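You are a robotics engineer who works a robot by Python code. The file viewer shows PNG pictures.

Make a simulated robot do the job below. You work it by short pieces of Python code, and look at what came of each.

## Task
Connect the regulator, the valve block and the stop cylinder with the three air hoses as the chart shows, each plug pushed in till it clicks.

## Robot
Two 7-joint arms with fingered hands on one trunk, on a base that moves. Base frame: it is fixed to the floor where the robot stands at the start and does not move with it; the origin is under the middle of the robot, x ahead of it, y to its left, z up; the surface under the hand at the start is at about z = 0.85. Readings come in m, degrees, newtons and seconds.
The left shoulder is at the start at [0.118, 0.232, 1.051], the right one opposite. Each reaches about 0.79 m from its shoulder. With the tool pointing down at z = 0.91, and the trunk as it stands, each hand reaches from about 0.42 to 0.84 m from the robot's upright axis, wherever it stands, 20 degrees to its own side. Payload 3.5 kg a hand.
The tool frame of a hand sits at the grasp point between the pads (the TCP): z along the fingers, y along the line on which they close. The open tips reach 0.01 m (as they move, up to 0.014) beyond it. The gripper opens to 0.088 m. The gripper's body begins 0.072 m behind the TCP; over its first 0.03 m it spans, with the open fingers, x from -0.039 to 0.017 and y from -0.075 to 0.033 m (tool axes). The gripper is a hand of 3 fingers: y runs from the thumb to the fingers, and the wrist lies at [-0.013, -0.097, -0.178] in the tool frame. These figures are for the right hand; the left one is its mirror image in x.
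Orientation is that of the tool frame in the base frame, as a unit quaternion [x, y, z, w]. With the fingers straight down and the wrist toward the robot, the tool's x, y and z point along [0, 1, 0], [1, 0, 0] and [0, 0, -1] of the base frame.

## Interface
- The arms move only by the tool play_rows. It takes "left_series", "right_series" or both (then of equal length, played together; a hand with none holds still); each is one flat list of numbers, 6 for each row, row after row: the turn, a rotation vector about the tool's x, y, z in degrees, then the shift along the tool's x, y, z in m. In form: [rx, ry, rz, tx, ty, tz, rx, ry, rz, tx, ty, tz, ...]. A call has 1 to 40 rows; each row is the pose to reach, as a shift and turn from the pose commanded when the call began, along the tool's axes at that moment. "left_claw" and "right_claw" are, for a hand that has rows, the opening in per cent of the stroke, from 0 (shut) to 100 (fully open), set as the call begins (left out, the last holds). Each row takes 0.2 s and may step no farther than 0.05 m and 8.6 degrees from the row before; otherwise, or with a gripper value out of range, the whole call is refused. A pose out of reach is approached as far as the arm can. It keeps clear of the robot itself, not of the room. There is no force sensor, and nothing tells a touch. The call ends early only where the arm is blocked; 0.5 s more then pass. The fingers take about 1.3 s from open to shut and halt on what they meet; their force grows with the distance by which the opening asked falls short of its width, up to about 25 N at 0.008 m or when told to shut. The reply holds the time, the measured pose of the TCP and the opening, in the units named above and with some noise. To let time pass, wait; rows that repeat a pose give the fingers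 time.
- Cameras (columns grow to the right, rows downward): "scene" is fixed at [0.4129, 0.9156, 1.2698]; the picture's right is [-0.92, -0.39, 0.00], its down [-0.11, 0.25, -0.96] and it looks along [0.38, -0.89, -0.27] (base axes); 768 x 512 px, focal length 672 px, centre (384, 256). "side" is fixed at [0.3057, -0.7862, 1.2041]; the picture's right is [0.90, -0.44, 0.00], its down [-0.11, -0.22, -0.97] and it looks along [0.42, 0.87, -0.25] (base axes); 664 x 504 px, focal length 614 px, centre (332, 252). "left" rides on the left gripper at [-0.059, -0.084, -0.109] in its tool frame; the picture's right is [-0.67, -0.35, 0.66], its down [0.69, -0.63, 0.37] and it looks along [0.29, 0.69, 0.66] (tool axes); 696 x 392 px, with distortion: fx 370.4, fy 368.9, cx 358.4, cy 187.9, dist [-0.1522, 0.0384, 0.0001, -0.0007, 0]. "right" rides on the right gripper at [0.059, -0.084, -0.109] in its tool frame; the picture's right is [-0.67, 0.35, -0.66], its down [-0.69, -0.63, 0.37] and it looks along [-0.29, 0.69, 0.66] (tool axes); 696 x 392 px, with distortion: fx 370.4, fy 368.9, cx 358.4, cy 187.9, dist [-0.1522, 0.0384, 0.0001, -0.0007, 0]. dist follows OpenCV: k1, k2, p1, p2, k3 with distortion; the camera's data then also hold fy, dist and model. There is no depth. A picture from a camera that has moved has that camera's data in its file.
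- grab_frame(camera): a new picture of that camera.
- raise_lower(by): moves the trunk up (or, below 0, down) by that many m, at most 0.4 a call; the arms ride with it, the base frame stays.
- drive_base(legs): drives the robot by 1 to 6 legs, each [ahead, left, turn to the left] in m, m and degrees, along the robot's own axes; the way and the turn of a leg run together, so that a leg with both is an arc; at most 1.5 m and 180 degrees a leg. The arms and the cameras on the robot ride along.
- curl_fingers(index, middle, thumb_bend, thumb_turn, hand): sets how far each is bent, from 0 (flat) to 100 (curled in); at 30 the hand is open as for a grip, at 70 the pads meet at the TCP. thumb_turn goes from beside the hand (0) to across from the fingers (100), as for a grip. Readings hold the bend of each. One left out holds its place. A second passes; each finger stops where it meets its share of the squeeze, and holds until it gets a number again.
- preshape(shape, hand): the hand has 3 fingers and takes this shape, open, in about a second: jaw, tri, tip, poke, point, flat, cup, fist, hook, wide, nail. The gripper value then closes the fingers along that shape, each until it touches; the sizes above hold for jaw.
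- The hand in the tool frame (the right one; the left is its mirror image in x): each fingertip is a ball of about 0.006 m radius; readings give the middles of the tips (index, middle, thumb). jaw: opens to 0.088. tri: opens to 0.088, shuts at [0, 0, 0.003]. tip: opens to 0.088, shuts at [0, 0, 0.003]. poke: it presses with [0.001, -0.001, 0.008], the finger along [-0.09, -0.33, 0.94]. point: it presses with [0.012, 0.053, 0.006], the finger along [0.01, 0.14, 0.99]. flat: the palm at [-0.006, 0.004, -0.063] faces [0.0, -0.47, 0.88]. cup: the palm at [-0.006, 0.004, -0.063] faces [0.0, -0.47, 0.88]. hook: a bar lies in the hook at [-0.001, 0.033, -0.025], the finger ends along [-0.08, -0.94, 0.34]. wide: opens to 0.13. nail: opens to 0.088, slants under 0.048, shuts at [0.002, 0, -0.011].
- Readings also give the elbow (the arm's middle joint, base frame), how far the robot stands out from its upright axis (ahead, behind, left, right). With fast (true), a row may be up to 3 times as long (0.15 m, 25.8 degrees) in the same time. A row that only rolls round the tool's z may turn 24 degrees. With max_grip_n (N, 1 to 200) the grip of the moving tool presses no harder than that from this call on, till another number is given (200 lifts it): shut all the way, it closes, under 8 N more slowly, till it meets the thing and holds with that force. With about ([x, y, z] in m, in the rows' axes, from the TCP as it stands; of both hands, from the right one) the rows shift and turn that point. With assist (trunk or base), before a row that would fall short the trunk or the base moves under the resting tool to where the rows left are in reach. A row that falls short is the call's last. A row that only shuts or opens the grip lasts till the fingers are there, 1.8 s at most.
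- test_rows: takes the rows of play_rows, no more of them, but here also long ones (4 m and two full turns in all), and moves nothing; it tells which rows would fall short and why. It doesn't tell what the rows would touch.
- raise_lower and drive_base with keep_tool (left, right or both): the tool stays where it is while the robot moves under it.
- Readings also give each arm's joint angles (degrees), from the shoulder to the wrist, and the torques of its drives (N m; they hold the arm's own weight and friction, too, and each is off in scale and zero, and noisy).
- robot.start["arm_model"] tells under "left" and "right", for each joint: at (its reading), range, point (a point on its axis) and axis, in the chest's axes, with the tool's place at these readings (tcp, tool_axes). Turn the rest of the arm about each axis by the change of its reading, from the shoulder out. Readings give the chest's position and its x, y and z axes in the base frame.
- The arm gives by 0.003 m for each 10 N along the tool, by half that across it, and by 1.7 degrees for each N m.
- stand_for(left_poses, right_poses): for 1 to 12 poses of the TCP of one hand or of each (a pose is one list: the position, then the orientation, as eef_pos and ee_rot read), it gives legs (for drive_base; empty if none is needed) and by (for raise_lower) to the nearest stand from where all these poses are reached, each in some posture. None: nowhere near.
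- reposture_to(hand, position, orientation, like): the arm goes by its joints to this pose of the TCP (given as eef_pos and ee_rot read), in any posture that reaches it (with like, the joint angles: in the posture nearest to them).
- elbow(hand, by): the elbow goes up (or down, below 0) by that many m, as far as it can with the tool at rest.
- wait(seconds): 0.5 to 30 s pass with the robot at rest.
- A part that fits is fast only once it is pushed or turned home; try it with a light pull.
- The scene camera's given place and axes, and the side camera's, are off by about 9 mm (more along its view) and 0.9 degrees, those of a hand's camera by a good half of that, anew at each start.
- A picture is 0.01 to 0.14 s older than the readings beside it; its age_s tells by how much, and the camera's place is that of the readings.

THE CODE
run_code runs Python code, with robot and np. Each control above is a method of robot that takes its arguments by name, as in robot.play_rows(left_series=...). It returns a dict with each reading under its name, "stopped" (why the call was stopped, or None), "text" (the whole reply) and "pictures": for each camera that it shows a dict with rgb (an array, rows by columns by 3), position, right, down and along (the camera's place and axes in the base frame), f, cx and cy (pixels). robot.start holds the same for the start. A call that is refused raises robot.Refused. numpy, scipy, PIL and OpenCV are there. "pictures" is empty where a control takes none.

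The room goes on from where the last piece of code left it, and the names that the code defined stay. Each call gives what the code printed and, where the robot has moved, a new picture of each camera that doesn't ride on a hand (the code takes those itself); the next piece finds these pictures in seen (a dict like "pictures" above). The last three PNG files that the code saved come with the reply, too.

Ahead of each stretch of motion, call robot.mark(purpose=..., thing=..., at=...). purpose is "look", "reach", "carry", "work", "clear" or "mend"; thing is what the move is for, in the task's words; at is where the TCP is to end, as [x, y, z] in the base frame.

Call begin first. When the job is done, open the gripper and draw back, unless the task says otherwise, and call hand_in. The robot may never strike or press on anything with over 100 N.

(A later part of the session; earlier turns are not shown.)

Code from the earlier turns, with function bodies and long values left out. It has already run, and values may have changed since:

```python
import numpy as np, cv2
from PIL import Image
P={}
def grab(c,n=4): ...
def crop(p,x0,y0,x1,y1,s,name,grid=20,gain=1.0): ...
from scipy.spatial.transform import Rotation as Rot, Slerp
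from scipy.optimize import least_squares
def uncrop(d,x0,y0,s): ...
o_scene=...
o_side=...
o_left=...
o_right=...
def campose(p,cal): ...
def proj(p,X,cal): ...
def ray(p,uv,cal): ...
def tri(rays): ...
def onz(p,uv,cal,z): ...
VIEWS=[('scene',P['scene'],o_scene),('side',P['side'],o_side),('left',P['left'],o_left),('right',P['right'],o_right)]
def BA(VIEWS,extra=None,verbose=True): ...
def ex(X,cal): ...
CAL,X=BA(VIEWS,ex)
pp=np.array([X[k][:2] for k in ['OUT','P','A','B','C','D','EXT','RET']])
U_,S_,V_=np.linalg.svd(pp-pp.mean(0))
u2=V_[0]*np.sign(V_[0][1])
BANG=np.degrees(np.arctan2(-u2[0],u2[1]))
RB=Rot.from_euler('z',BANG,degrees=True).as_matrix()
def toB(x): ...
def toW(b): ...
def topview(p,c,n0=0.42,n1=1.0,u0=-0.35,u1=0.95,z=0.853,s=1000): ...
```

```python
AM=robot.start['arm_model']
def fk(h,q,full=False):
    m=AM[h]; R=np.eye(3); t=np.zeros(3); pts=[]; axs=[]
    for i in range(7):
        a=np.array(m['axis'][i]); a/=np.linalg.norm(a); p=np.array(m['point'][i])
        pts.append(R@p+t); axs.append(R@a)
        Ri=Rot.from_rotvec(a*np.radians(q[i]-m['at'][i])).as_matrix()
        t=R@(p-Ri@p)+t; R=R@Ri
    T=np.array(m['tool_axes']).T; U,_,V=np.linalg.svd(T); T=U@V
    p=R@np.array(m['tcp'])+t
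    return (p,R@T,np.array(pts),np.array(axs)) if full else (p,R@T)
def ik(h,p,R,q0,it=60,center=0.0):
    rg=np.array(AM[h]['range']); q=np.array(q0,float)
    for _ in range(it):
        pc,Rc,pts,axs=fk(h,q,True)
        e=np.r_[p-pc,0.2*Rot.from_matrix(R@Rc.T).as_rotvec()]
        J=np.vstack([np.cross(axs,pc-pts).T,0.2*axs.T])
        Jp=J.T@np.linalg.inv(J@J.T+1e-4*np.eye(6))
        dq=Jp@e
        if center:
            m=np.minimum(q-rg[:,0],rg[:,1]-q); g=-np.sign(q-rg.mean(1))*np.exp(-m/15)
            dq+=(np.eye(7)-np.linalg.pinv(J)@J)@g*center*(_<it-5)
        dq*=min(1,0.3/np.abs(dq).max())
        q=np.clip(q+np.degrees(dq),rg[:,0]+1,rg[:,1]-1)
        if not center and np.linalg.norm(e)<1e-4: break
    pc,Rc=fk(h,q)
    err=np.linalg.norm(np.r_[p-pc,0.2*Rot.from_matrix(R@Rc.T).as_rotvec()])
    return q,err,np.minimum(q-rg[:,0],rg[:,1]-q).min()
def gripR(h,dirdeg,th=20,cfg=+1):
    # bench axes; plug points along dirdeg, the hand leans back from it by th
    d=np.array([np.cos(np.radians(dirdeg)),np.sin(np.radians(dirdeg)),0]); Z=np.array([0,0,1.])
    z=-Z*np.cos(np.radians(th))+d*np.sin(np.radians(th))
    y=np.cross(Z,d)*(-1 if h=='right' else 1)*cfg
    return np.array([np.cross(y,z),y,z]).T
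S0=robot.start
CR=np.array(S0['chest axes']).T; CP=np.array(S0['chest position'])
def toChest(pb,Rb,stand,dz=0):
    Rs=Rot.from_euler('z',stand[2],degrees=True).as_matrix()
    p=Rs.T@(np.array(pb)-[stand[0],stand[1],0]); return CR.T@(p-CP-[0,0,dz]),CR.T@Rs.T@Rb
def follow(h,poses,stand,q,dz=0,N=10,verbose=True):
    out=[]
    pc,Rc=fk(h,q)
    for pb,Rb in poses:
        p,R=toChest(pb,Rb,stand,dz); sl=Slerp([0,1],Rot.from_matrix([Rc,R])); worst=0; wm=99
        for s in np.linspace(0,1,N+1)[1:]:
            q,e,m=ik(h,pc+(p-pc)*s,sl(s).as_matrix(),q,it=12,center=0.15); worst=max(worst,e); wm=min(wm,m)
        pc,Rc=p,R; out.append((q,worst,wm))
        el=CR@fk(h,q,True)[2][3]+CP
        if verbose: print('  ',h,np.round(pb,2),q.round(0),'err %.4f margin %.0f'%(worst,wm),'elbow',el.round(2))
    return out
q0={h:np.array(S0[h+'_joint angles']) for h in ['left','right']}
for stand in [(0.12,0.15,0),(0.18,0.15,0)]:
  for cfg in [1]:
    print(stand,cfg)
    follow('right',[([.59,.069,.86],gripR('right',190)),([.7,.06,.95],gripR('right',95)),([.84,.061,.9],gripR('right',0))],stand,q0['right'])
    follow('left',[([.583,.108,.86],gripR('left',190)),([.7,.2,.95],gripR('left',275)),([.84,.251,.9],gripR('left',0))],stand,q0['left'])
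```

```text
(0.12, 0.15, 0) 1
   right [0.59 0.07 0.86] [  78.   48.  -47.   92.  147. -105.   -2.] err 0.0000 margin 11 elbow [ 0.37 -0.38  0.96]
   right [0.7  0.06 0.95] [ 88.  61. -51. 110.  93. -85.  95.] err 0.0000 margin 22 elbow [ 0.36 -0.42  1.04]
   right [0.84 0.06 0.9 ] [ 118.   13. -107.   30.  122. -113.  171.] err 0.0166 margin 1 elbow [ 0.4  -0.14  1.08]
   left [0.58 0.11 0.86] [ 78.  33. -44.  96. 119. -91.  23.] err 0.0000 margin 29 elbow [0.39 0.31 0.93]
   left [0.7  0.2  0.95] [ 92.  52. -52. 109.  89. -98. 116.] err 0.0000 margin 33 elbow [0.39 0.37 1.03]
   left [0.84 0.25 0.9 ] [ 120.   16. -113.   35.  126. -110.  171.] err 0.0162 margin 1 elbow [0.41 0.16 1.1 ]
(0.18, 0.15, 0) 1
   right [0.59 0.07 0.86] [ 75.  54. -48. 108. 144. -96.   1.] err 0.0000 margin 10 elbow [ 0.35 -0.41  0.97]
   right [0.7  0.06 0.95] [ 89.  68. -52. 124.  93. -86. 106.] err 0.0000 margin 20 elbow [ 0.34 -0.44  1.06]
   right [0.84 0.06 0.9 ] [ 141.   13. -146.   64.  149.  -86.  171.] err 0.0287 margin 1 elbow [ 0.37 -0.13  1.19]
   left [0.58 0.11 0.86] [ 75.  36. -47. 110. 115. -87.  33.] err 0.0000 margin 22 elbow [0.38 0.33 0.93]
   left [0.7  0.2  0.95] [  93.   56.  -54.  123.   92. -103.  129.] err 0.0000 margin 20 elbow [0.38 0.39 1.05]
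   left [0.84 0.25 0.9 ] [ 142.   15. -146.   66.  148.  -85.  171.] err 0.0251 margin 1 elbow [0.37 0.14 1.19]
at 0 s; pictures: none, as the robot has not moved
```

```python
rng=np.random.default_rng(0)
def rollR(R,dirdeg,roll):
    d=np.array([np.cos(np.radians(dirdeg)),np.sin(np.radians(dirdeg)),0]); return Rot.from_rotvec(d*np.radians(roll)).as_matrix()@R
def sols(h,pb,Rb,stand,dz=0,n=24):
    p,R=toChest(pb,Rb,stand,dz); rg=np.array(AM[h]['range']); out=[]
    for i in range(n):
        qi=np.r_[[80,45,-45,90]+rng.normal(0,15,4),rng.uniform(-150,150),rng.choice([-100,100]),rng.uniform(-160,160)]
        q,e,m=ik(h,p,R,qi,it=25)
        if e<1e-3:
            q,e,m=ik(h,p,R,q,it=25,center=0.15)
            if e<1e-3 and not any(np.abs(q-o[0]).max()<35 for o in out): out.append((q,m))
    return sorted(out,key=lambda o:-o[1])
def show(h,pb,Rb,stand,dz=0,tag=''):
    print(tag,h,pb,stand)
    for q,m in sols(h,pb,Rb,stand,dz): print('     ',q.round(0),'m %.0f'%m,'elbow',(CR@fk(h,q,True)[2][3]+CP+[0,0,dz]).round(2))
import time; t0=time.time()
st=(0.16,0.15,0)
show('right',[.84,.061,.9],gripR('right',0),st,tag='ins+')
show('right',[.84,-.1,.9],gripR('right',0),st,tag='ins+')
show('right',[.84,-.3,.9],gripR('right',0),st,tag='ins+')
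show('right',[.84,.061,.9],rollR(gripR('right',0),0,40),st,tag='ins+ roll40')
show('right',[.84,.061,.9],gripR('right',0,cfg=-1),st,tag='ins-')
show('right',[.59,.069,.86],gripR('right',190),st,tag='pick+')
show('right',[.59,.069,.86],gripR('right',190,cfg=-1),st,tag='pick-')
show('right',[.76,-.168,.86],gripR('right',-33),st,tag='y+')
show('right',[.76,-.168,.86],gripR('right',-33,cfg=-1),st,tag='y-')
print(time.time()-t0)
```

```text
ins+ right [0.84, 0.061, 0.9] (0.16, 0.15, 0)
      [ 125.   23. -112.   56. -126.  112.  -66.] m 35 elbow [ 0.4  -0.18  1.13]
      [ 109.   24.  -78.   56.  112. -139. -161.] m 11 elbow [ 0.42 -0.21  1.07]
      [  88.  -12.   15.   55.   69.  143. -138.] m 11 elbow [ 0.37 -0.09  0.94]
      [ 100.   20.  -58.   56.  148.  158. -111.] m 6 elbow [ 0.42 -0.2   1.02]
      [  90.  -17.   27.   55.  -16. -134.  145.] m 6 elbow [ 0.36 -0.07  0.95]
ins+ right [0.84, -0.1, 0.9] (0.16, 0.15, 0)
      [ 120.   50. -107.   77. -137.  108.  -67.] m 27 elbow [ 0.39 -0.33  1.14]
      [  78.   -4.   25.   76.  -10. -132.  124.] m 19 elbow [ 0.37 -0.15  0.9 ]
      [  88.   43.  -50.   76.  148.  155. -117.] m 9 elbow [ 0.4  -0.34  1.  ]
      [  93.   47.  -60.   76.  102. -145. -167.] m 5 elbow [ 0.4  -0.35  1.03]
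ins+ right [0.84, -0.3, 0.9] (0.16, 0.15, 0)
      [  70.   27.   18.   72.   20. -128.  118.] m 36 elbow [ 0.37 -0.32  0.9 ]
      [  81.    9.   49.   73.  -24. -106.   89.] m 32 elbow [ 0.39 -0.22  0.92]
      [ 107.   71.  -95.   74. -144.   97.  -83.] m 20 elbow [ 0.33 -0.43  1.11]
      [  69.   29.   16.   72.  110.  129. -152.] m 20 elbow [ 0.37 -0.32  0.9 ]
      [  82.   67.  -52.   73.   83. -117.  155.] m 17 elbow [ 0.34 -0.44  1.03]
ins+ roll40 right [0.84, 0.061, 0.9] (0.16, 0.15, 0)
      [ 108.   46.  -80.   74. -120.   93.  -53.] m 44 elbow [ 0.4  -0.32  1.09]
      [  80.   18.  -11.   73.  144.  151. -111.] m 13 elbow [ 0.4  -0.24  0.93]
      [  83.   27.  -26.   73.   96. -138. -167.] m 5 elbow [ 0.4  -0.28  0.96]
      [  95.  -20.   57.   73.   -2. -132.  135.] m 3 elbow [ 0.35 -0.06  0.96]
ins- right [0.84, 0.061, 0.9] (0.16, 0.15, 0)
      [108.  51. -86.  69. -70.  57.  98.] m 61 elbow [ 0.39 -0.35  1.09]
      [  80.   32.  -22.   68.  103. -100.  -30.] m 55 elbow [ 0.4  -0.3   0.95]
      [  86.   41.  -40.   68. -118.   86.   96.] m 46 elbow [ 0.4  -0.33  0.99]
      [ 98.  49. -67.  69. 127. -67. -43.] m 37 elbow [ 0.4  -0.35  1.05]
      [ 124.   48. -117.   69.  -33.   45.   84.] m 30 elbow [ 0.39 -0.32  1.15]
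      [  81.    3.   23.   68.   76. -133.  -31.] m 26 elbow [ 0.39 -0.18  0.92]
      [  94.  -12.   60.   69.   42. -139.  -49.] m 11 elbow [ 0.38 -0.1   0.96]
      [ 134.   40. -142.   68. -153.  -44.  -95.] m 5 elbow [ 0.38 -0.27  1.19]
pick+ right [0.59, 0.069, 0.86] (0.16, 0.15, 0)
      [101.  62. -84. 104. -65.  74. 115.] m 40 elbow [ 0.37 -0.4   1.08]
      [  63.   35.  -24.  102. -129.  131.  109.] m 33 elbow [ 0.35 -0.35  0.88]
      [  65.   40.  -29.  103.  144. -122.   17.] m 20 elbow [ 0.35 -0.36  0.9 ]
      [ 141.   47. -142.  103. -155.  -58.  -73.] m 5 elbow [ 0.36 -0.3   1.22]
pick- right [0.59, 0.069, 0.86] (0.16, 0.15, 0)
      [ 127.   32. -106.   98. -110.  129.  -72.] m 35 elbow [ 0.4  -0.23  1.16]
y+ right [0.76, -0.168, 0.86] (0.16, 0.15, 0)
      [ 119.   55. -113.   83. -132.  122.  -46.] m 32 elbow [ 0.38 -0.36  1.13]
      [ 108.   58.  -96.   84.  132. -137. -133.] m 27 elbow [ 0.38 -0.38  1.1 ]
      [  76.  -12.   40.   83.   46.  137. -142.] m 11 elbow [ 0.35 -0.13  0.88]
      [  82.  -17.   52.   83.  -47. -124.  132.] m 6 elbow [ 0.35 -0.1   0.9 ]
y- right [0.76, -0.168, 0.86] (0.16, 0.15, 0)
      [  47.   40.   11.  100.   93. -116.   -7.] m 44 elbow [ 0.29 -0.4   0.85]
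      [ 49.  68. -16. 101.  99. -79. -11.] m 43 elbow [ 0.26 -0.49  0.95]
      [ 78.  88. -65. 102. 107. -47. -18.] m 42 elbow [ 0.25 -0.5   1.07]
      [  72.   87.  -56.  102. -101.   51.  136.] m 36 elbow [ 0.25 -0.5   1.05]
      [ 115.   89. -112.  102.  116.  -30.  -28.] m 35 elbow [ 0.26 -0.48  1.13]
      [ 57.  14.  34. 101. 146. 149.  51.] m 15 elbow [ 0.33 -0.28  0.83]
      [  85.   -7.   73.  102.   45. -154.  -44.] m 10 elbow [ 0.38 -0.14  0.91]
4.789819955825806
at 0 s; pictures: none, as the robot has not moved
```

```python
def best(h,pb,Rb,stand,br,dz=0,seeds=None):
    p,R=toChest(pb,Rb,stand,dz); bst=None
    for q5,q7 in ([(-120,-60),(-70,60),(-130,-150),(-70,150)] if br>0 else [(120,60),(120,150),(130,-120),(100,-30)]):
        q,e,m=ik(h,p,R,[110,45,-90,80,q5,br*100,q7],it=20)
        if e<2e-3:
            q,e,m=ik(h,p,R,q,it=20,center=0.2)
            el=CR@fk(h,q,True)[2][3]+CP+[0,0,dz]
            if e<1e-3 and q[5]*br>0 and el[2]>0.96 and (bst is None or m>bst[1]): bst=(q,m,el)
    return bst
def sb(h,pb,d,stand,br,dz=0,cfg=1,th=20):
    b=best(h,pb,gripR(h,d,th,cfg),stand,br,dz)
    print(h,pb,'dir',d,stand,'br',br,'dz',dz,'->',None if b is None else (b[0].round(0),round(b[1]),b[2].round(2)))
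for uc in [0.2,0.3,0.45,0.6,0.75]:
    st=(0.19,uc,0)
    sb('right',[.66,.457,.86],-120,st,1)
    sb('right',[.66,.457,.86],-120,st,1,dz=.1)
    sb('left',[.66,.457,.86],-120,st,1)
    sb('right',[.84,.30,.9],0,st,1)
    sb('left',[.84,.30,.9],0,st,1)
print()
for d in [-170,-140,-120,-100,-80,-60,-30,0,30,60,90,110]:
    sb('right',[.68,.1,.9],d,(0.19,.25,0),1)
```

```text
right [0.66, 0.457, 0.86] dir -120 (0.19, 0.2, 0) br 1 dz 0 -> None
right [0.66, 0.457, 0.86] dir -120 (0.19, 0.2, 0) br 1 dz 0.1 -> None
left [0.66, 0.457, 0.86] dir -120 (0.19, 0.2, 0) br 1 dz 0 -> None
right [0.84, 0.3, 0.9] dir 0 (0.19, 0.2, 0) br 1 dz 0 -> None
left [0.84, 0.3, 0.9] dir 0 (0.19, 0.2, 0) br 1 dz 0 -> (array([ 126.,   29., -110.,   70., -128.,  114.,  -60.]), 36, array([0.4 , 0.21, 1.15]))
right [0.66, 0.457, 0.86] dir -120 (0.19, 0.3, 0) br 1 dz 0 -> None
right [0.66, 0.457, 0.86] dir -120 (0.19, 0.3, 0) br 1 dz 0.1 -> None
left [0.66, 0.457, 0.86] dir -120 (0.19, 0.3, 0) br 1 dz 0 -> (array([  81.,   87.,  -67.,  128., -107.,   46., -151.]), 16, array([0.26, 0.5 , 1.07]))
right [0.84, 0.3, 0.9] dir 0 (0.19, 0.3, 0) br 1 dz 0 -> (array([ 124.,    9., -106.,   44., -132.,  123.,  -71.]), 32, array([ 0.39, -0.12,  1.11]))
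left [0.84, 0.3, 0.9] dir 0 (0.19, 0.3, 0) br 1 dz 0 -> (array([ 124.,    9., -106.,   44., -132.,  123.,  -71.]), 32, array([0.39, 0.12, 1.11]))
right [0.66, 0.457, 0.86] dir -120 (0.19, 0.45, 0) br 1 dz 0 -> (array([114.,  23., -96.,  60., -75., 119.,  51.]), 45, array([ 0.42, -0.2 ,  1.08]))
right [0.66, 0.457, 0.86] dir -120 (0.19, 0.45, 0) br 1 dz 0.1 -> (array([102.,  18., -94.,  53., -83., 114.,  50.]), 41, array([ 0.41, -0.19,  1.11]))
left [0.66, 0.457, 0.86] dir -120 (0.19, 0.45, 0) br 1 dz 0 -> (array([  92.,   59.,  -71.,  124., -134.,   62., -125.]), 20, array([0.37, 0.4 , 1.04]))
right [0.84, 0.3, 0.9] dir 0 (0.19, 0.45, 0) br 1 dz 0 -> (array([ 126.,   38., -110.,   78., -130.,  112.,  -59.]), 34, array([ 0.4 , -0.26,  1.15]))
left [0.84, 0.3, 0.9] dir 0 (0.19, 0.45, 0) br 1 dz 0 -> None
right [0.66, 0.457, 0.86] dir -120 (0.19, 0.6, 0) br 1 dz 0 -> (array([112.,  48., -99.,  81., -80., 119.,  45.]), 45, array([ 0.4 , -0.33,  1.1 ]))
right [0.66, 0.457, 0.86] dir -120 (0.19, 0.6, 0) br 1 dz 0.1 -> (array([ 99.,  43., -96.,  76., -86., 112.,  46.]), 51, array([ 0.41, -0.32,  1.13]))
left [0.66, 0.457, 0.86] dir -120 (0.19, 0.6, 0) br 1 dz 0 -> (array([ 115.,   32.,  -91.,  105., -132.,   52., -103.]), 32, array([0.41, 0.24, 1.1 ]))
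right [0.84, 0.3, 0.9] dir 0 (0.19, 0.6, 0) br 1 dz 0 -> (array([ 126.,   58., -118.,   88., -131.,   99.,  -60.]), 29, array([ 0.36, -0.36,  1.17]))
left [0.84, 0.3, 0.9] dir 0 (0.19, 0.6, 0) br 1 dz 0 -> None
right [0.66, 0.457, 0.86] dir -120 (0.19, 0.75, 0) br 1 dz 0 -> (array([ 112.,   66., -106.,   84.,  -90.,  127.,   24.]), 37, array([ 0.35, -0.41,  1.12]))
right [0.66, 0.457, 0.86] dir -120 (0.19, 0.75, 0) br 1 dz 0.1 -> (array([  98.,   61., -102.,   79.,  -91.,  116.,   28.]), 45, array([ 0.37, -0.4 ,  1.15]))
left [0.66, 0.457, 0.86] dir -120 (0.19, 0.75, 0) br 1 dz 0 -> (array([ 119.,    4.,  -88.,   70., -122.,   52., -113.]), 27, array([0.39, 0.1 , 1.08]))
right [0.84, 0.3, 0.9] dir 0 (0.19, 0.75, 0) br 1 dz 0 -> (array([ 121.,   75., -117.,   83., -134.,   89.,  -72.]), 30, array([ 0.32, -0.44,  1.15]))
left [0.84, 0.3, 0.9] dir 0 (0.19, 0.75, 0) br 1 dz 0 -> None

right [0.68, 0.1, 0.9] dir -170 (0.19, 0.25, 0) br 1 dz 0 -> (array([101.,  65., -79.,  88., -69.,  95.,  97.]), 56, array([ 0.36, -0.41,  1.08]))
right [0.68, 0.1, 0.9] dir -140 (0.19, 0.25, 0) br 1 dz 0 -> (array([112.,  54., -95.,  78., -73., 116.,  60.]), 48, array([ 0.39, -0.35,  1.11]))
right [0.68, 0.1, 0.9] dir -120 (0.19, 0.25, 0) br 1 dz 0 -> (array([ 117.,   47., -101.,   74.,  -81.,  127.,   36.]), 37, array([ 0.4 , -0.32,  1.12]))
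right [0.68, 0.1, 0.9] dir -100 (0.19, 0.25, 0) br 1 dz 0 -> (array([ 122.,   42., -108.,   75.,  -88.,  134.,   16.]), 30, array([ 0.4 , -0.29,  1.14]))
right [0.68, 0.1, 0.9] dir -80 (0.19, 0.25, 0) br 1 dz 0 -> (array([ 127.,   39., -112.,   80.,  -95.,  135.,    0.]), 29, array([ 0.4 , -0.27,  1.16]))
right [0.68, 0.1, 0.9] dir -60 (0.19, 0.25, 0) br 1 dz 0 -> (array([ 130.,   38., -113.,   88., -102.,  132.,  -11.]), 32, array([ 0.39, -0.26,  1.18]))
right [0.68, 0.1, 0.9] dir -30 (0.19, 0.25, 0) br 1 dz 0 -> (array([ 134.,   41., -112.,  103., -113.,  125.,  -22.]), 35, array([ 0.38, -0.27,  1.2 ]))
right [0.68, 0.1, 0.9] dir 0 (0.19, 0.25, 0) br 1 dz 0 -> (array([ 137.,   47., -113.,  118., -124.,  114.,  -31.]), 26, array([ 0.37, -0.29,  1.21]))
right [0.68, 0.1, 0.9] dir 30 (0.19, 0.25, 0) br 1 dz 0 -> (array([ 138.,   57., -115.,  132., -137.,  100.,  -43.]), 12, array([ 0.34, -0.34,  1.22]))
right [0.68, 0.1, 0.9] dir 60 (0.19, 0.25, 0) br 1 dz 0 -> (array([ 123.,   74., -102.,  139., -149.,   88.,  -70.]), 5, array([ 0.32, -0.43,  1.16]))
right [0.68, 0.1, 0.9] dir 90 (0.19, 0.25, 0) br 1 dz 0 -> (array([  90.,   84.,  -67.,  135., -137.,   70., -109.]), 9, array([ 0.28, -0.49,  1.09]))
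right [0.68, 0.1, 0.9] dir 110 (0.19, 0.25, 0) br 1 dz 0 -> (array([  86.,   86.,  -64.,  128., -115.,   55., -138.]), 16, array([ 0.27, -0.49,  1.08]))
at 0 s; pictures: none, as the robot has not moved
```

```python
for i in range(4):
    r=robot.grab_frame(camera='right'); p=r['pictures']['right']; print(list(r.keys()),p['position'],p['along'],p['right'])
st=(0.18,0.45,0)
b=best('right',[.583,.108,.93],gripR('right',189),st,1); print(b)
G=lambda d:gripR('right',d)
o=follow('right',[([.583,.108,.86],G(189)),([.68,.2,.96],G(275)),([.84,.251,.9],G(0)),([.7,.15,.96],G(275)),([.59,.069,.86],G(190)),([.68,.06,.96],G(275)),([.84,.061,.9],G(0)),([.693,.438,.86],G(240)),([.84,.3,.9],G(0)),([.658,.457,.86],G(240)),([.84,-.1,.9],G(0)),([.759,-.168,.86],G(-32)),([.6,.1,.97],G(-80)),([.6,.35,.97],G(-60))],st,b[0])
st2=(0.18,0.70,0)
o=follow('right',[([.84,.665,.9],G(0)),([.58,.2,.86],G(-90)),([.84,.451,.9],G(0))],st2,o[-1][0])
def quat(Rb): return Rot.from_matrix(RB@Rb).as_quat()
poses=[list(toW(p))+list(quat(G(d))) for p,d in [([.583,.108,.86],189),([.84,.251,.9],0),([.693,.438,.86],240),([.84,-.1,.9],0),([.759,-.168,.86],-32),([.84,.3,.9],0)]]
print(robot.stand_for(right_poses=poses)['text'])
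```

```text
['stopped', 'text', 'taken', 'pictures'] [ 0.3272 -0.1645  1.3372] [ 0.6942 -0.2845 -0.6612] [ 0.3494 -0.6698  0.6552]
['stopped', 'text', 'taken', 'pictures'] [ 0.3272 -0.1645  1.3372] [ 0.6942 -0.2845 -0.6612] [ 0.3494 -0.6698  0.6552]
['stopped', 'text', 'taken', 'pictures'] [ 0.3272 -0.1645  1.3372] [ 0.6942 -0.2845 -0.6612] [ 0.3494 -0.6698  0.6552]
['stopped', 'text', 'taken', 'pictures'] [ 0.3272 -0.1645  1.3372] [ 0.6942 -0.2845 -0.6612] [ 0.3494 -0.6698  0.6552]
(array([ 82.8208,  97.3146, -64.4253,  99.4408, -76.0291, 116.0206,  72.8685]), np.float64(44.55916664129937), array([ 0.2161, -0.513 ,  1.1012]))
   right [0.58 0.11 0.86] [ 75.  95. -66. 100. -75. 105.  73.] err 0.0000 margin 44 elbow [ 0.22 -0.51  1.08]
   right [0.68 0.2  0.96] [ 134.   52. -121.   81. -103.  145.  -17.] err 0.0000 margin 18 elbow [ 0.36 -0.33  1.2 ]
   right [0.84 0.25 0.9 ] [ 126.   44. -114.   80. -129.  107.  -60.] err 0.0000 margin 21 elbow [ 0.39 -0.29  1.16]
   right [0.7  0.15 0.96] [ 134.   54. -126.   75. -108.  147.  -28.] err 0.0000 margin 17 elbow [ 0.36 -0.34  1.2 ]
   right [0.59 0.07 0.86] [ 98.  96. -96.  93. -71. 107.  60.] err 0.0000 margin 17 elbow [ 0.23 -0.51  1.11]
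   right [0.68 0.06 0.96] [ 136.   66. -131.   80. -116.  147.  -35.] err 0.0000 margin 16 elbow [ 0.33 -0.39  1.2 ]
   right [0.84 0.06 0.9 ] [ 120.   68. -113.   84. -136.   96.  -70.] err 0.0000 margin 18 elbow [ 0.34 -0.41  1.15]
   right [0.69 0.44 0.86] [113.  19. -97.  43. -86. 134.  34.] err 0.0000 margin 15 elbow [ 0.41 -0.18  1.07]
   right [0.84 0.3  0.9 ] [ 127.   36. -114.   74. -126.  108.  -59.] err 0.0545 margin 1 elbow [ 0.4  -0.25  1.16]
   right [0.66 0.46 0.86] [112.  22. -92.  57. -81. 123.  49.] err 0.0000 margin 11 elbow [ 0.42 -0.2   1.07]
   right [ 0.84 -0.1   0.9 ] [ 113.   78. -112.   68. -129.   78.  -85.] err 0.0000 margin 24 elbow [ 0.31 -0.45  1.12]
   right [ 0.76 -0.17  0.86] [ 106.   81. -111.   66. -135.   96.  -70.] err 0.0000 margin 29 elbow [ 0.3  -0.47  1.11]
   right [0.6  0.1  0.97] [ 141.   77. -123.  107. -117.  149.  -21.] err 0.0000 margin 15 elbow [ 0.28 -0.43  1.21]
   right [0.6  0.35 0.97] [ 139.   38. -106.   96.  -94.  138.   -3.] err 0.0000 margin 17 elbow [ 0.37 -0.24  1.22]
   right [0.84 0.66 0.9 ] [ 127.   14. -114.   51. -122.  114.  -66.] err 0.0000 margin 26 elbow [ 0.39 -0.14  1.13]
   right [0.58 0.2  0.86] [ 119.   93. -121.   98. -126.  135.  -23.] err 0.0000 margin 26 elbow [ 0.24 -0.49  1.14]
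   right [0.84 0.45 0.9 ] [ 124.   51. -112.   83. -133.  105.  -62.] err 0.0000 margin 28 elbow [ 0.38 -0.33  1.16]
legs: [[0.3, 0.3, 0.0]]
by: -0.1
at 0 s; pictures: scene, side
```

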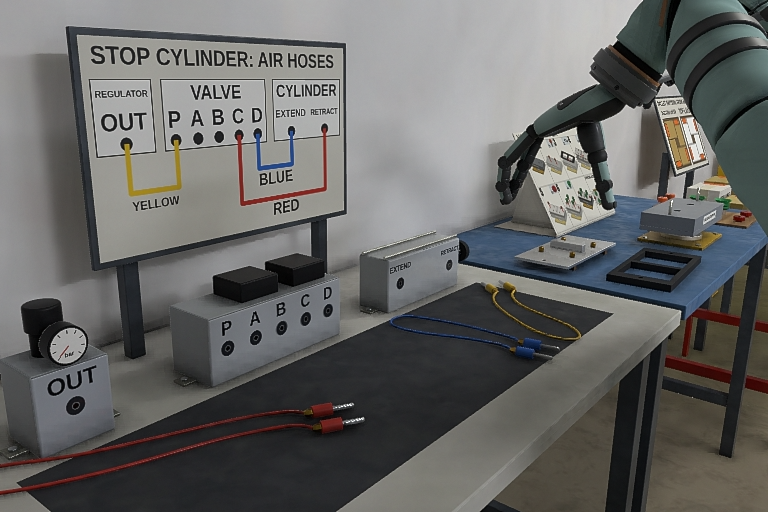

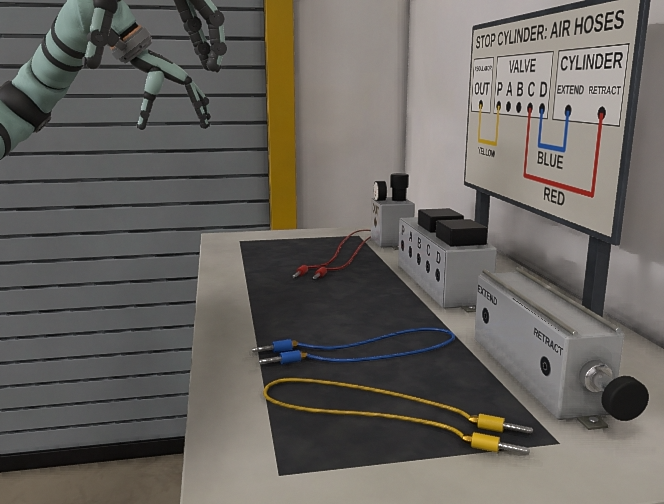

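```python
def skel(h,q,stand,dz=0):
    p,R,pts,axs=fk(h,q,True); S=np.vstack([pts[1],pts[3],pts[5],p])
    S=S@CR.T+CP+[0,0,dz]; Rs=Rot.from_euler('z',stand[2],degrees=True).as_matrix()
    return toW(S@Rs.T+[stand[0],stand[1],0])
def drawarm(im,cam,S,rad=(.055,.045,.035)):
    p=P[cam]; R,t=campose(p,CAL[cam]); ov=im.copy()
    for i in range(3):
        for s in np.linspace(0,1,30):
            x=S[i]+(S[i+1]-S[i])*s; d=((x-t)@R)[2]
            if d>0.05:
                uv=proj(p,x,CAL[cam]); cv2.circle(ov,(int(uv[0]),int(uv[1])),int(p['f']*rad[i]/d),(0,200,120),-1)
    return cv2.addWeighted(im,.55,ov,.45,0)
ims=[]
for stand in [(0.19,0.48,0),(0.19,0.7,0),(0.19,0.3,0),(0.19,0.42,0)]:
    ims.append(drawarm(P['scene']['rgb'].copy(),'scene',skel('left',q0['left'],stand)))
Image.fromarray(np.vstack([np.hstack(ims[:2]),np.hstack(ims[2:])])).save('a.png')
a=robot.grab_frame(camera='side')['pictures']['side']['rgb'].astype(int); b=robot.grab_frame(camera='side')['pictures']['side']['rgb'].astype(int); print(np.abs(a-b).mean())
```

```text
0.8278441145534519
at 0 s; pictures: a.png
```

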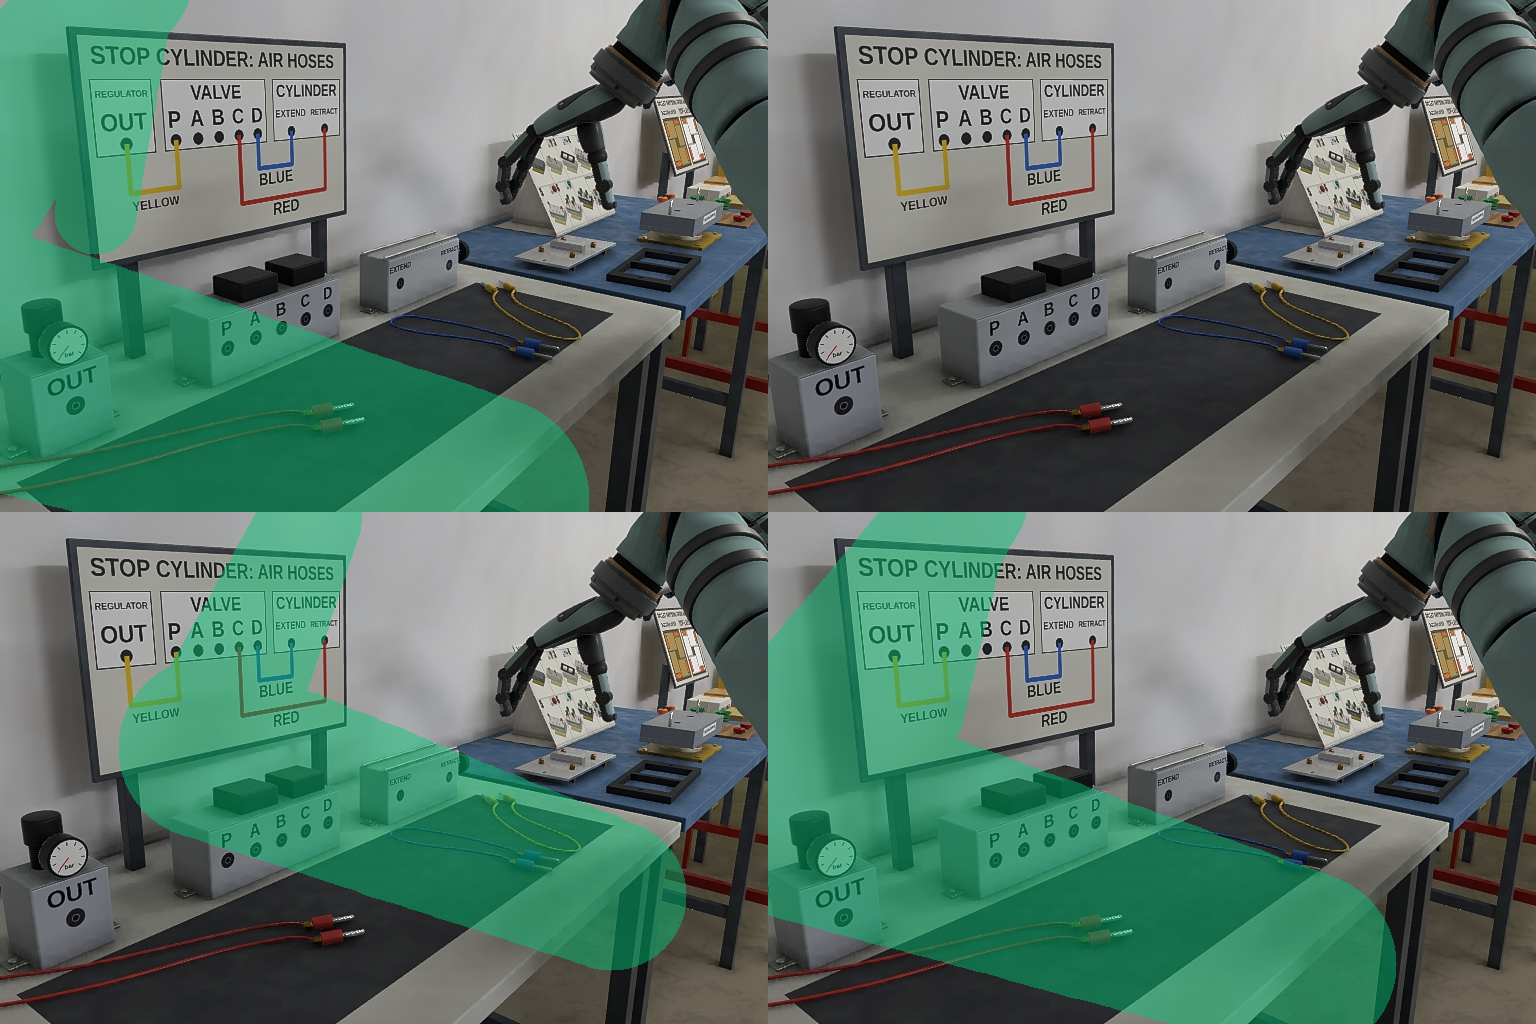

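```python
STATE=dict(S0)
def upd(r):
    for k,v in r.items():
        if k not in('text','pictures'): STATE[k]=v
    return r
def leg_to(stand):
    x,y,hd=STATE['robot x, y, heading']; w=toW([stand[0],stand[1],0]); dh=BANG+stand[2]-hd
    d=Rot.from_euler('z',-hd,degrees=True).apply(w-[x,y,0])[:2]; f=np.radians(dh)
    V=np.eye(2) if abs(f)<1e-4 else np.array([[np.sin(f),-(1-np.cos(f))],[1-np.cos(f),np.sin(f)]])/f
    a=np.linalg.solve(V,d); return [float(a[0]),float(a[1]),float(dh)]
def standnow():
    x,y,hd=STATE['robot x, y, heading']; b=toB([x,y,0]); return (b[0],b[1],hd-BANG)
lg=leg_to((0.19,0.495,0)); print(lg)
robot.mark(purpose='reach',thing='blue hose plug',at=[float(v) for v in toW([.583,.108,.86])])
r=upd(robot.drive_base(legs=[lg])); print(r['text']); print(standnow())
P1={c:grab(c,4) for c in ['left','right']}
Image.fromarray(np.vstack([P1['left']['rgb'],P1['right']['rgb']])).save('a.png')
```

```text
[0.25368826724098237, 0.46203999288486153, -15.696606664912313]
time: 3.2
left_eef_pos: [0.8818, 0.4783, 1.1473]
left_ee_rot: [0.801, 0.599, 0.001, 0.0]
left_opening: 0.0878
left_shape: jaw
left_bend: [30.0, 30.0, 30.0, 97.0]
left_fingertips: [[-0.0051, 0.0494, 0.0023], [0.009, 0.0498, 0.0031], [-0.0001, -0.0509, 0.0014]]
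left_joint angles: [119.1, 78.2, -52.4, 104.7, 133.9, -125.6, 98.6]
left_joint torques: [9.92, 1.31, 5.57, -1.37, -0.29, 0.0, 0.0]
left_elbow: [0.7383, 0.7583, 1.1699]
right_eef_pos: [0.6553, 0.081, 1.2264]
right_ee_rot: [0.801, 0.599, 0.001, -0.001]
right_opening: 0.0873
right_shape: jaw
right_bend: [30.0, 30.0, 30.0, 97.0]
right_fingertips: [[0.0047, 0.0492, 0.002], [-0.0086, 0.0498, 0.0031], [-0.0002, -0.0503, 0.001]]
right_joint angles: [147.0, 84.7, -66.0, 106.1, 159.4, -138.1, 110.2]
right_joint torques: [4.07, -2.85, 4.67, -2.95, -0.34, 0.02, 0.05]
right_elbow: [0.4227, -0.0835, 1.2308]
trunk travel left (down, up): [-0.125, 0.329]
robot x, y, heading: [0.3269, 0.4143, -16.5]
stands out: [0.577, 0.256, 0.513, 0.519]
chest position: [0.3824, 0.3958, 1.0383]
chest axes: [[0.9196, -0.2716, -0.284], [0.2836, 0.9589, 0.0015], [0.2719, -0.0819, 0.9588]]
(np.float64(0.20432275395333185), np.float64(0.48658022176916127), np.float64(-1.0033933350876865))
at 3 s; pictures: scene, side, a.png
```

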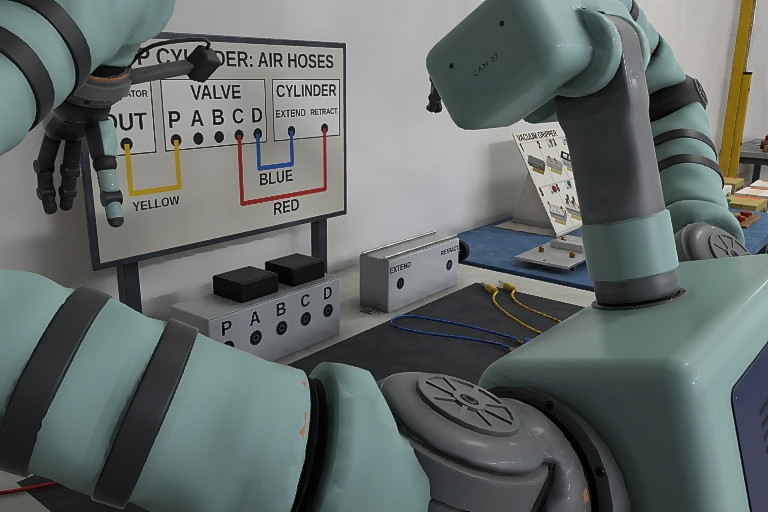

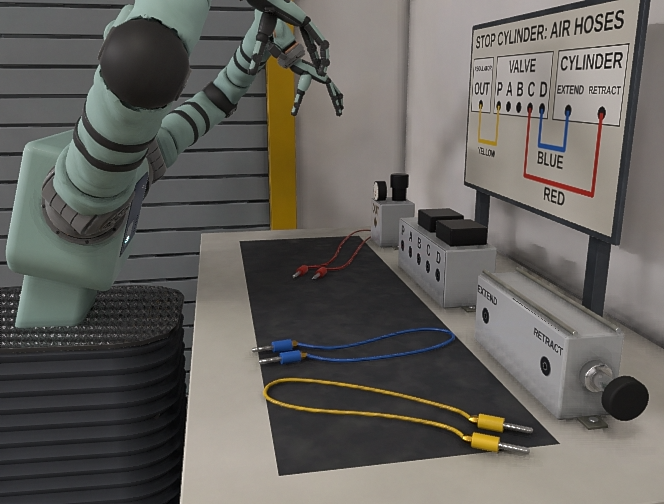

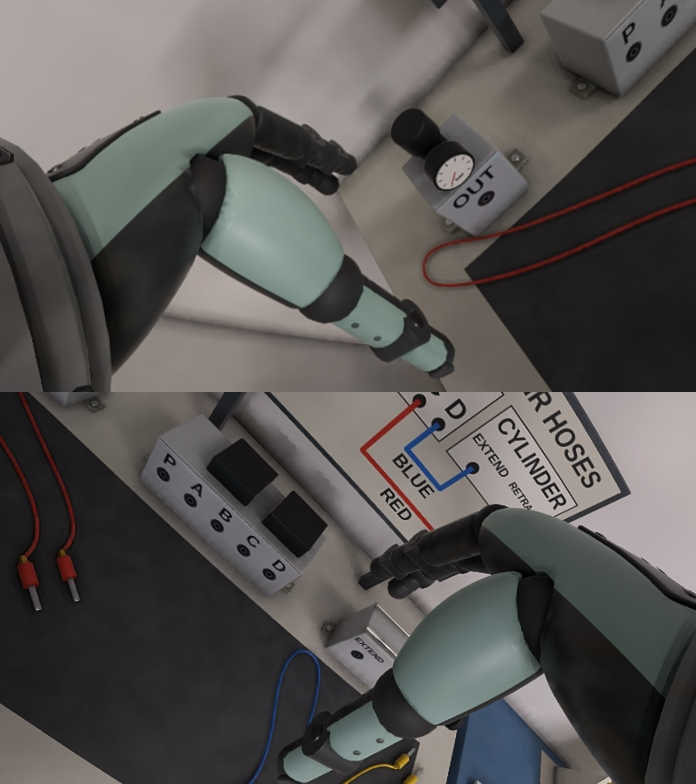

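```python
print(r['stopped'])
from scipy import ndimage as ndi
PORTS=['OUT','P','A','B','C','D','EXT','RET']
def rect_face(p,c,Xw,half=0.018,s=0.0002):
    b=toB(Xw); g=np.arange(-half,half+1e-9,s); zz,uu=np.meshgrid(-g,-g,indexing='ij')
    W=toW(np.stack([np.full_like(uu,b[0]),b[1]+uu,b[2]+zz],-1).reshape(-1,3))
    uv=proj(p,W,CAL[c]).reshape(uu.shape+(2,)).astype(np.float32)
    return cv2.remap(p['rgb'].astype(np.float32),uv[...,0],uv[...,1],cv2.INTER_LINEAR,borderMode=cv2.BORDER_REPLICATE),uu,zz
def find_port(p,c,Xw,it=3,dbg=None):
    Xc=np.array(Xw)
    for i in range(it):
        im,uu,zz=rect_face(p,c,Xc); g=im.mean(2); rr=np.hypot(uu,zz)
        bg=np.median(g[(rr>0.0135)&(rr<0.016)]); dk=np.median(g[(rr>0.006)&(rr<0.008)])
        w=np.clip((bg-g)/(bg-dk),0,1); w=np.clip((w-.15)/.7,0,1)
        m=ndi.binary_fill_holes(w>.5); m=ndi.binary_erosion(m,iterations=8); w[m]=1; w[rr>0.0145]=0
        du=(w*uu).sum()/w.sum(); dz=(w*zz).sum()/w.sum(); Xc=Xc+toW([0,du,dz])
    rad=np.sqrt(w.sum()*0.0002**2/np.pi)
    if dbg is not None:
        im=rect_face(p,c,Xc)[0].astype(np.uint8).copy(); cv2.circle(im,(90,90),int(round(rad/0.0002)),(0,255,0),1); cv2.circle(im,(90,90),1,(255,0,0),-1); dbg.append(im)
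    return proj(p,Xc,CAL[c]),rad,toB(Xc-Xw)
dbg=[]
o_l1={};o_r1={}
for c,p,o,ks in [('scene',P['scene'],o_scene,PORTS),('side',P['side'],o_side,PORTS[1:]),('left',P['left'],o_left,'PABC'),('right',P['right'],o_right,['EXT','RET']),('left',P1['left'],o_l1,['OUT','P']),('right',P1['right'],o_r1,['P','A','B','C','D','EXT'])]:
    for k in ks:
        uv,rad,d=find_port(p,c,X[k],dbg=dbg); print(c,k,uv.round(2),o.get(k,np.zeros(2)).round(2),'r %.4f'%rad,d); o[k]=uv
while len(dbg)%8: dbg.append(np.zeros_like(dbg[0]))
Image.fromarray(np.vstack([np.hstack(dbg[i:i+8]) for i in range(0,len(dbg),8)])).save('a.png')
VIEWS+= [('left',P1['left'],o_l1),('right',P1['right'],o_r1)]
CAL,X=BA(VIEWS,ex)
for k in PORTS+['b1','b1t','b2','b2t','mFL']: print(k,toB(X[k]))
```

```text
None
scene OUT [ 75.27 405.08] [ 75.17 404.83] r 0.0109 [-0.      0.      0.0001]
scene P [227.33 347.87] [227.17 347.83] r 0.0108 [ 0.     -0.0001  0.0001]
scene A [255.42 337.26] [255.17 337.17] r 0.0108 [-0.     -0.0004 -0.0001]
scene B [281.27 327.53] [281.17 327.17] r 0.0108 [-0.     -0.0002 -0.0001]
scene C [305.32 318.49] [305.17 318.5 ] r 0.0109 [ 0.     -0.0003 -0.0002]
scene D [327.63 310.09] [327.5  309.83] r 0.0108 [-0.     -0.0003 -0.0002]
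scene EXT [399.93 282.89] [399.75 282.75] r 0.0107 [-0.     -0.0007 -0.0003]
scene RET [448.75 264.48] [448.75 264.25] r 0.0108 [ 0.     -0.     -0.0002]
side P [402.07 244.88] [401.83 244.83] r 0.0107 [ 0.      0.0003 -0.0005]
side A [409.9  251.45] [409.83 251.17] r 0.0105 [ 0.      0.0005 -0.0007]
side B [418.25 258.56] [418.17 258.5 ] r 0.0107 [ 0.      0.0002 -0.0007]
side C [427.38 266.23] [427.5  266.17] r 0.0108 [ 0.      0.0008 -0.0007]
side D [437.24 274.57] [437.5 274.5] r 0.0107 [ 0.      0.0006 -0.0006]
side EXT [485.14 315.19] [485.17 314.83] r 0.0107 [-0.      0.0001 -0.0005]
side RET [544.85 365.68] [544.83 365.5 ] r 0.0108 [ 0.     -0.0003 -0.0001]
left P [372.38  87.47] [372.25  87.25] r 0.0107 [-0.     -0.0001 -0.0002]
left A [395.89  68.74] [395.75  68.5 ] r 0.0107 [-0.      0.     -0.0004]
left B [420.71  49.12] [420.5  49. ] r 0.0107 [ 0.      0.0001 -0.0003]
left C [447.04  28.5 ] [447.    28.25] r 0.0107 [ 0.      0.0002 -0.0003]
right EXT [302.5   96.66] [302.5  96.5] r 0.0109 [ 0.     -0.0002 -0.    ]
right RET [351.98 171.48] [351.83 171.5 ] r 0.0109 [-0.      0.0001 -0.0003]
left OUT [485.72 197.99] [0. 0.] r 0.0108 [-0.     -0.0007 -0.0013]
left P [633.19  51.54] [0. 0.] r 0.0106 [-0.     -0.0005  0.0013]
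right P [162.72  81.98] [0. 0.] r 0.0109 [ 0.     -0.0003 -0.0018]
right A [189.91 107.94] [0. 0.] r 0.0110 [ 0.     -0.0004 -0.0025]
right B [216.65 133.32] [0. 0.] r 0.0109 [-0.     -0.0008 -0.0027]
right C [243.02 158.07] [0. 0.] r 0.0109 [ 0.     -0.0011 -0.0031]
right D [268.62 181.91] [0. 0.] r 0.0110 [ 0.     -0.0018 -0.0032]
right EXT [356.7  262.37] [0. 0.] r 0.0109 [-0.     -0.0038 -0.0039]
scene [ 0.3445  0.0013 -0.5626] [0.0014 0.0013 0.0098]
side [-0.8558  0.0809 -0.0451] [ 0.002  -0.0018  0.0013]
left [-0.0003 -0.1085  0.2779] [-0.0012  0.0015 -0.0019]
right [ 0.0346 -0.2272 -0.2287] [-0.0006 -0.0004  0.0014]
scene rms 0.31 {}
side rms 0.34 {}
left rms 0.34 {}
right rms 0.26 {}
left rms 0.26 {}
right rms 0.19 {}
OUT [0.8562 0.665  0.9017]
P [0.8567 0.4513 0.9017]
A [0.8565 0.4012 0.9017]
B [0.8565 0.3514 0.9017]
C [0.8565 0.3014 0.9017]
D [0.8565 0.2516 0.9016]
EXT [0.8567 0.0623 0.9015]
RET [ 0.8572 -0.0969  0.9015]
b1 [0.5824 0.1091 0.8594]
b1t [0.5401 0.102  0.8589]
b2 [0.5897 0.0701 0.8591]
b2t [0.5467 0.0624 0.8599]
mFL [0.8365 0.7438 0.8516]
at 3 s; pictures: a.png
```

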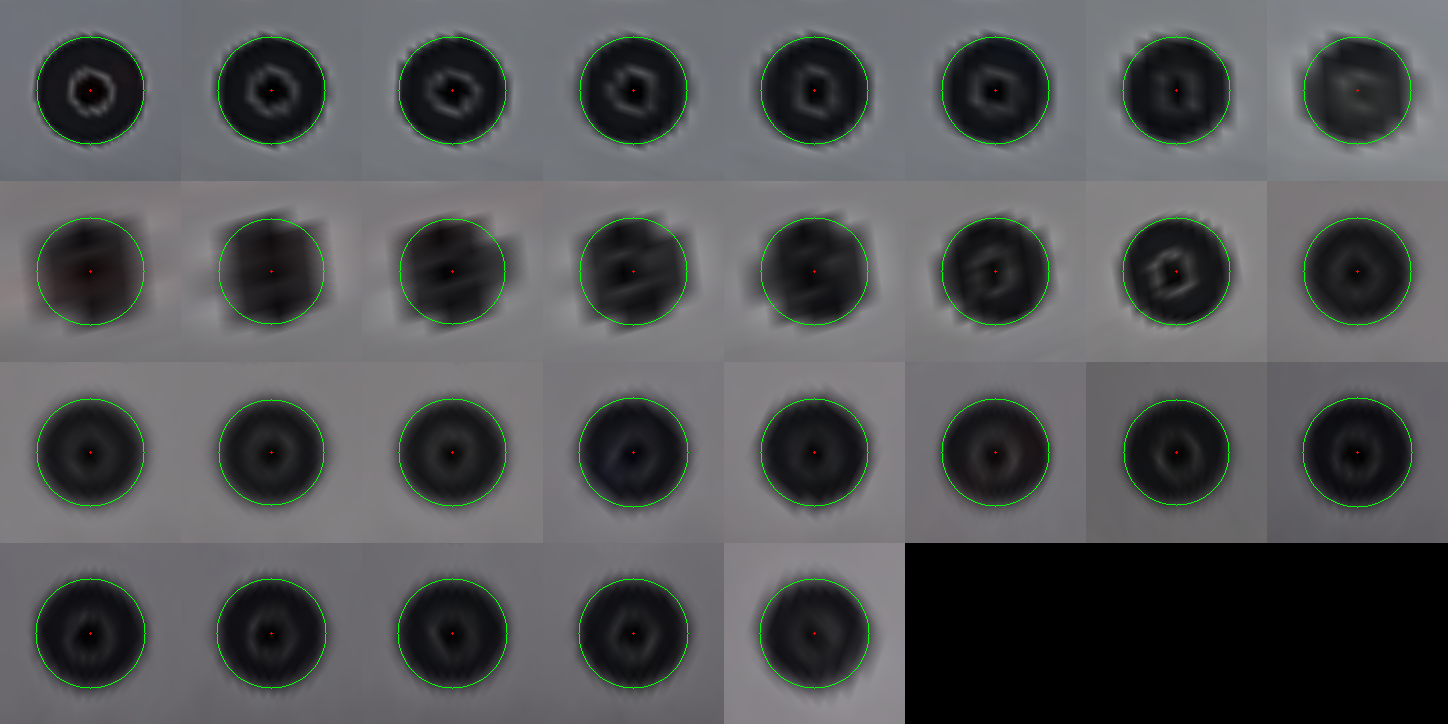

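```python
def chest():
    R=np.array(STATE['chest axes']).T; U,_,V=np.linalg.svd(R); return U@V,np.array(STATE['chest position'])
def ikW(pb,Rb,q,h='right',center=0.15,it=25):
    Rc,pc=chest(); return ik(h,Rc.T@(toW(pb)-pc),Rc.T@RB@Rb,q,it=it,center=center)
def fkB(q,h='right'):
    Rc,pc=chest(); p,R,pts,axs=fk(h,q,True); return toB(Rc@p+pc),RB.T@Rc@R,toB(pts@Rc.T+pc)
qn=np.array(STATE['right_joint angles']); print(fkB(qn)[0],toB(STATE['right_eef_pos']))
hov=np.array([0.590,0.110,0.945])
for seed in ([80,95,-66,100,-75,110,73],[110,95,-100,100,-75,110,60]):
    q1,e,m=ikW(hov,G(189.5),seed); print(q1.round(0),e,m)
    for s in np.linspace(0,1,11):
        p,R,pts=fkB(qn+(q1-qn)*s); print('  ',round(s,1),p.round(3),'wrist',pts[5].round(3),'elbow',pts[3].round(3))
```

```text
[0.6052 0.2536 1.2297] [0.6098 0.2531 1.2264]
[ 84. 101. -65.  98. -79. 123.  65.] 2.2600443359692126e-16 41.218529014448904
   0.0 [0.605 0.254 1.23 ] wrist [0.508 0.242 1.407] elbow [0.429 0.031 1.229]
   0.1 [0.671 0.269 1.236] wrist [0.544 0.224 1.387] elbow [0.434 0.023 1.213]
   0.2 [0.74  0.269 1.262] wrist [0.576 0.206 1.363] elbow [0.438 0.015 1.198]
   0.3 [0.789 0.26  1.298] wrist [0.604 0.185 1.336] elbow [0.439 0.007 1.183]
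   0.4 [0.809 0.256 1.324] wrist [0.629 0.164 1.306] elbow [ 0.438 -0.001  1.168]
   0.5 [0.802 0.267 1.32 ] wrist [0.649 0.142 1.274] elbow [ 0.434 -0.008  1.155]
   0.6 [0.78  0.284 1.271] wrist [0.664 0.12  1.241] elbow [ 0.429 -0.015  1.143]
   0.7 [0.749 0.283 1.182] wrist [0.674 0.097 1.208] elbow [ 0.423 -0.021  1.132]
   0.8 [0.708 0.25  1.078] wrist [0.68  0.073 1.174] elbow [ 0.415 -0.026  1.123]
   0.9 [0.653 0.184 0.991] wrist [0.681 0.05  1.14 ] elbow [ 0.406 -0.031  1.116]
   1.0 [0.59  0.11  0.945] wrist [0.678 0.026 1.108] elbow [ 0.397 -0.035  1.11 ]
[109. 101. -95.  98. -75. 119.  64.] 2.0238330394438777e-16 45.28027858722659
   0.0 [0.605 0.254 1.23 ] wrist [0.508 0.242 1.407] elbow [0.429 0.031 1.229]
   0.1 [0.67  0.267 1.236] wrist [0.542 0.227 1.388] elbow [0.431 0.024 1.217]
   0.2 [0.738 0.266 1.26 ] wrist [0.574 0.209 1.365] elbow [0.432 0.017 1.206]
   0.3 [0.788 0.257 1.294] wrist [0.602 0.19  1.339] elbow [0.432 0.01  1.195]
   0.4 [0.811 0.255 1.318] wrist [0.627 0.17  1.311] elbow [0.43  0.003 1.184]
   0.5 [0.808 0.267 1.313] wrist [0.647 0.148 1.28 ] elbow [ 0.427 -0.003  1.173]
   0.6 [0.789 0.283 1.264] wrist [0.663 0.125 1.247] elbow [ 0.423 -0.009  1.163]
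   0.7 [0.759 0.282 1.178] wrist [0.674 0.101 1.213] elbow [ 0.418 -0.015  1.154]
   0.8 [0.715 0.249 1.076] wrist [0.681 0.077 1.178] elbow [ 0.412 -0.02   1.145]
   0.9 [0.657 0.184 0.991] wrist [0.682 0.052 1.143] elbow [ 0.405 -0.025  1.138]
   1.0 [0.59  0.11  0.945] wrist [0.678 0.026 1.108] elbow [ 0.397 -0.03   1.131]
at 3 s; pictures: none, as the robot has not moved
```

```python
def tcpB(h='right'):
    return toB(STATE[h+'_eef_pos']),RB.T@Rot.from_quat(STATE[h+'_ee_rot']).as_matrix()
def mark(purpose,thing,pb): robot.mark(purpose=purpose,thing=thing,at=[round(float(v),4) for v in toW(pb)])
def brief():
    p,R=tcpB(); print('t',STATE['time'],'stopped',STATE['stopped'],'tcp',p,'open',STATE['right_opening'],'q',STATE['right_joint angles'],'elbow',toB(STATE['right_elbow']).round(3),'chest z',STATE['chest position'][2])
    print('   tips',STATE['right_fingertips'],'torq',STATE['right_joint torques'],'bend',STATE['right_bend'])
mark('reach','blue hose plug',[.5824,.1091,.861])
hov=np.array([0.586,0.110,0.935])
q1,e,m=ikW(hov,G(189.5),[105,100,-90,98,-75,119,64])
r=upd(robot.reposture_to(hand='right',position=[float(v) for v in toW(hov)],orientation=[float(v) for v in quat(G(189.5))],like=[float(v) for v in q1]))
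print(r['text']); brief()
CMD=[hov.copy(),G(189.5)]
pr=grab('right',4); H=[pr]
crop(pr,0,0,696,392,2,'a.png',grid=40,gain=1.3)
```

```text
time: 8.3
left_eef_pos: [0.8837, 0.4777, 1.146]
left_ee_rot: [0.801, 0.599, 0.0, 0.0]
left_opening: 0.0878
left_shape: jaw
left_bend: [30.0, 30.0, 30.0, 97.0]
left_fingertips: [[-0.0051, 0.0494, 0.0023], [0.009, 0.0498, 0.0031], [-0.0001, -0.0509, 0.0014]]
left_joint angles: [119.7, 78.2, -52.5, 104.5, 134.4, -126.1, 98.8]
left_joint torques: [10.39, 1.71, 5.57, -1.16, -0.23, -0.07, 0.04]
left_elbow: [0.7369, 0.7522, 1.1694]
right_eef_pos: [0.5944, -0.0506, 0.935]
right_ee_rot: [0.049, 0.984, 0.009, -0.173]
right_opening: 0.0878
right_shape: jaw
right_bend: [30.0, 30.0, 30.0, 97.0]
right_fingertips: [[0.0047, 0.0492, 0.002], [-0.0086, 0.0498, 0.0031], [-0.0002, -0.0503, 0.001]]
right_joint angles: [106.9, 103.1, -92.6, 100.7, -74.6, 117.6, 64.4]
right_joint torques: [4.79, 1.89, 8.21, -1.35, 0.27, 0.39, 0.06]
right_elbow: [0.3682, -0.1348, 1.1267]
trunk travel left (down, up): [-0.125, 0.329]
robot x, y, heading: [0.3267, 0.4142, -16.5]
stands out: [0.579, 0.256, 0.514, 0.583]
chest position: [0.3852, 0.3952, 1.036]
chest axes: [[0.9183, -0.2714, -0.2882], [0.2836, 0.9589, 0.0005], [0.2763, -0.0822, 0.9576]]
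t 8.3 stopped None tcp [0.5863 0.1101 0.935 ] open 0.0878 q [106.9, 103.1, -92.6, 100.7, -74.6, 117.6, 64.4] elbow [ 0.391 -0.032  1.127] chest z 1.036
   tips [[0.0047, 0.0492, 0.002], [-0.0086, 0.0498, 0.0031], [-0.0002, -0.0503, 0.001]] torq [4.79, 1.89, 8.21, -1.35, 0.27, 0.39, 0.06] bend [30.0, 30.0, 30.0, 97.0]
at 8 s; pictures: scene, side, a.png
```

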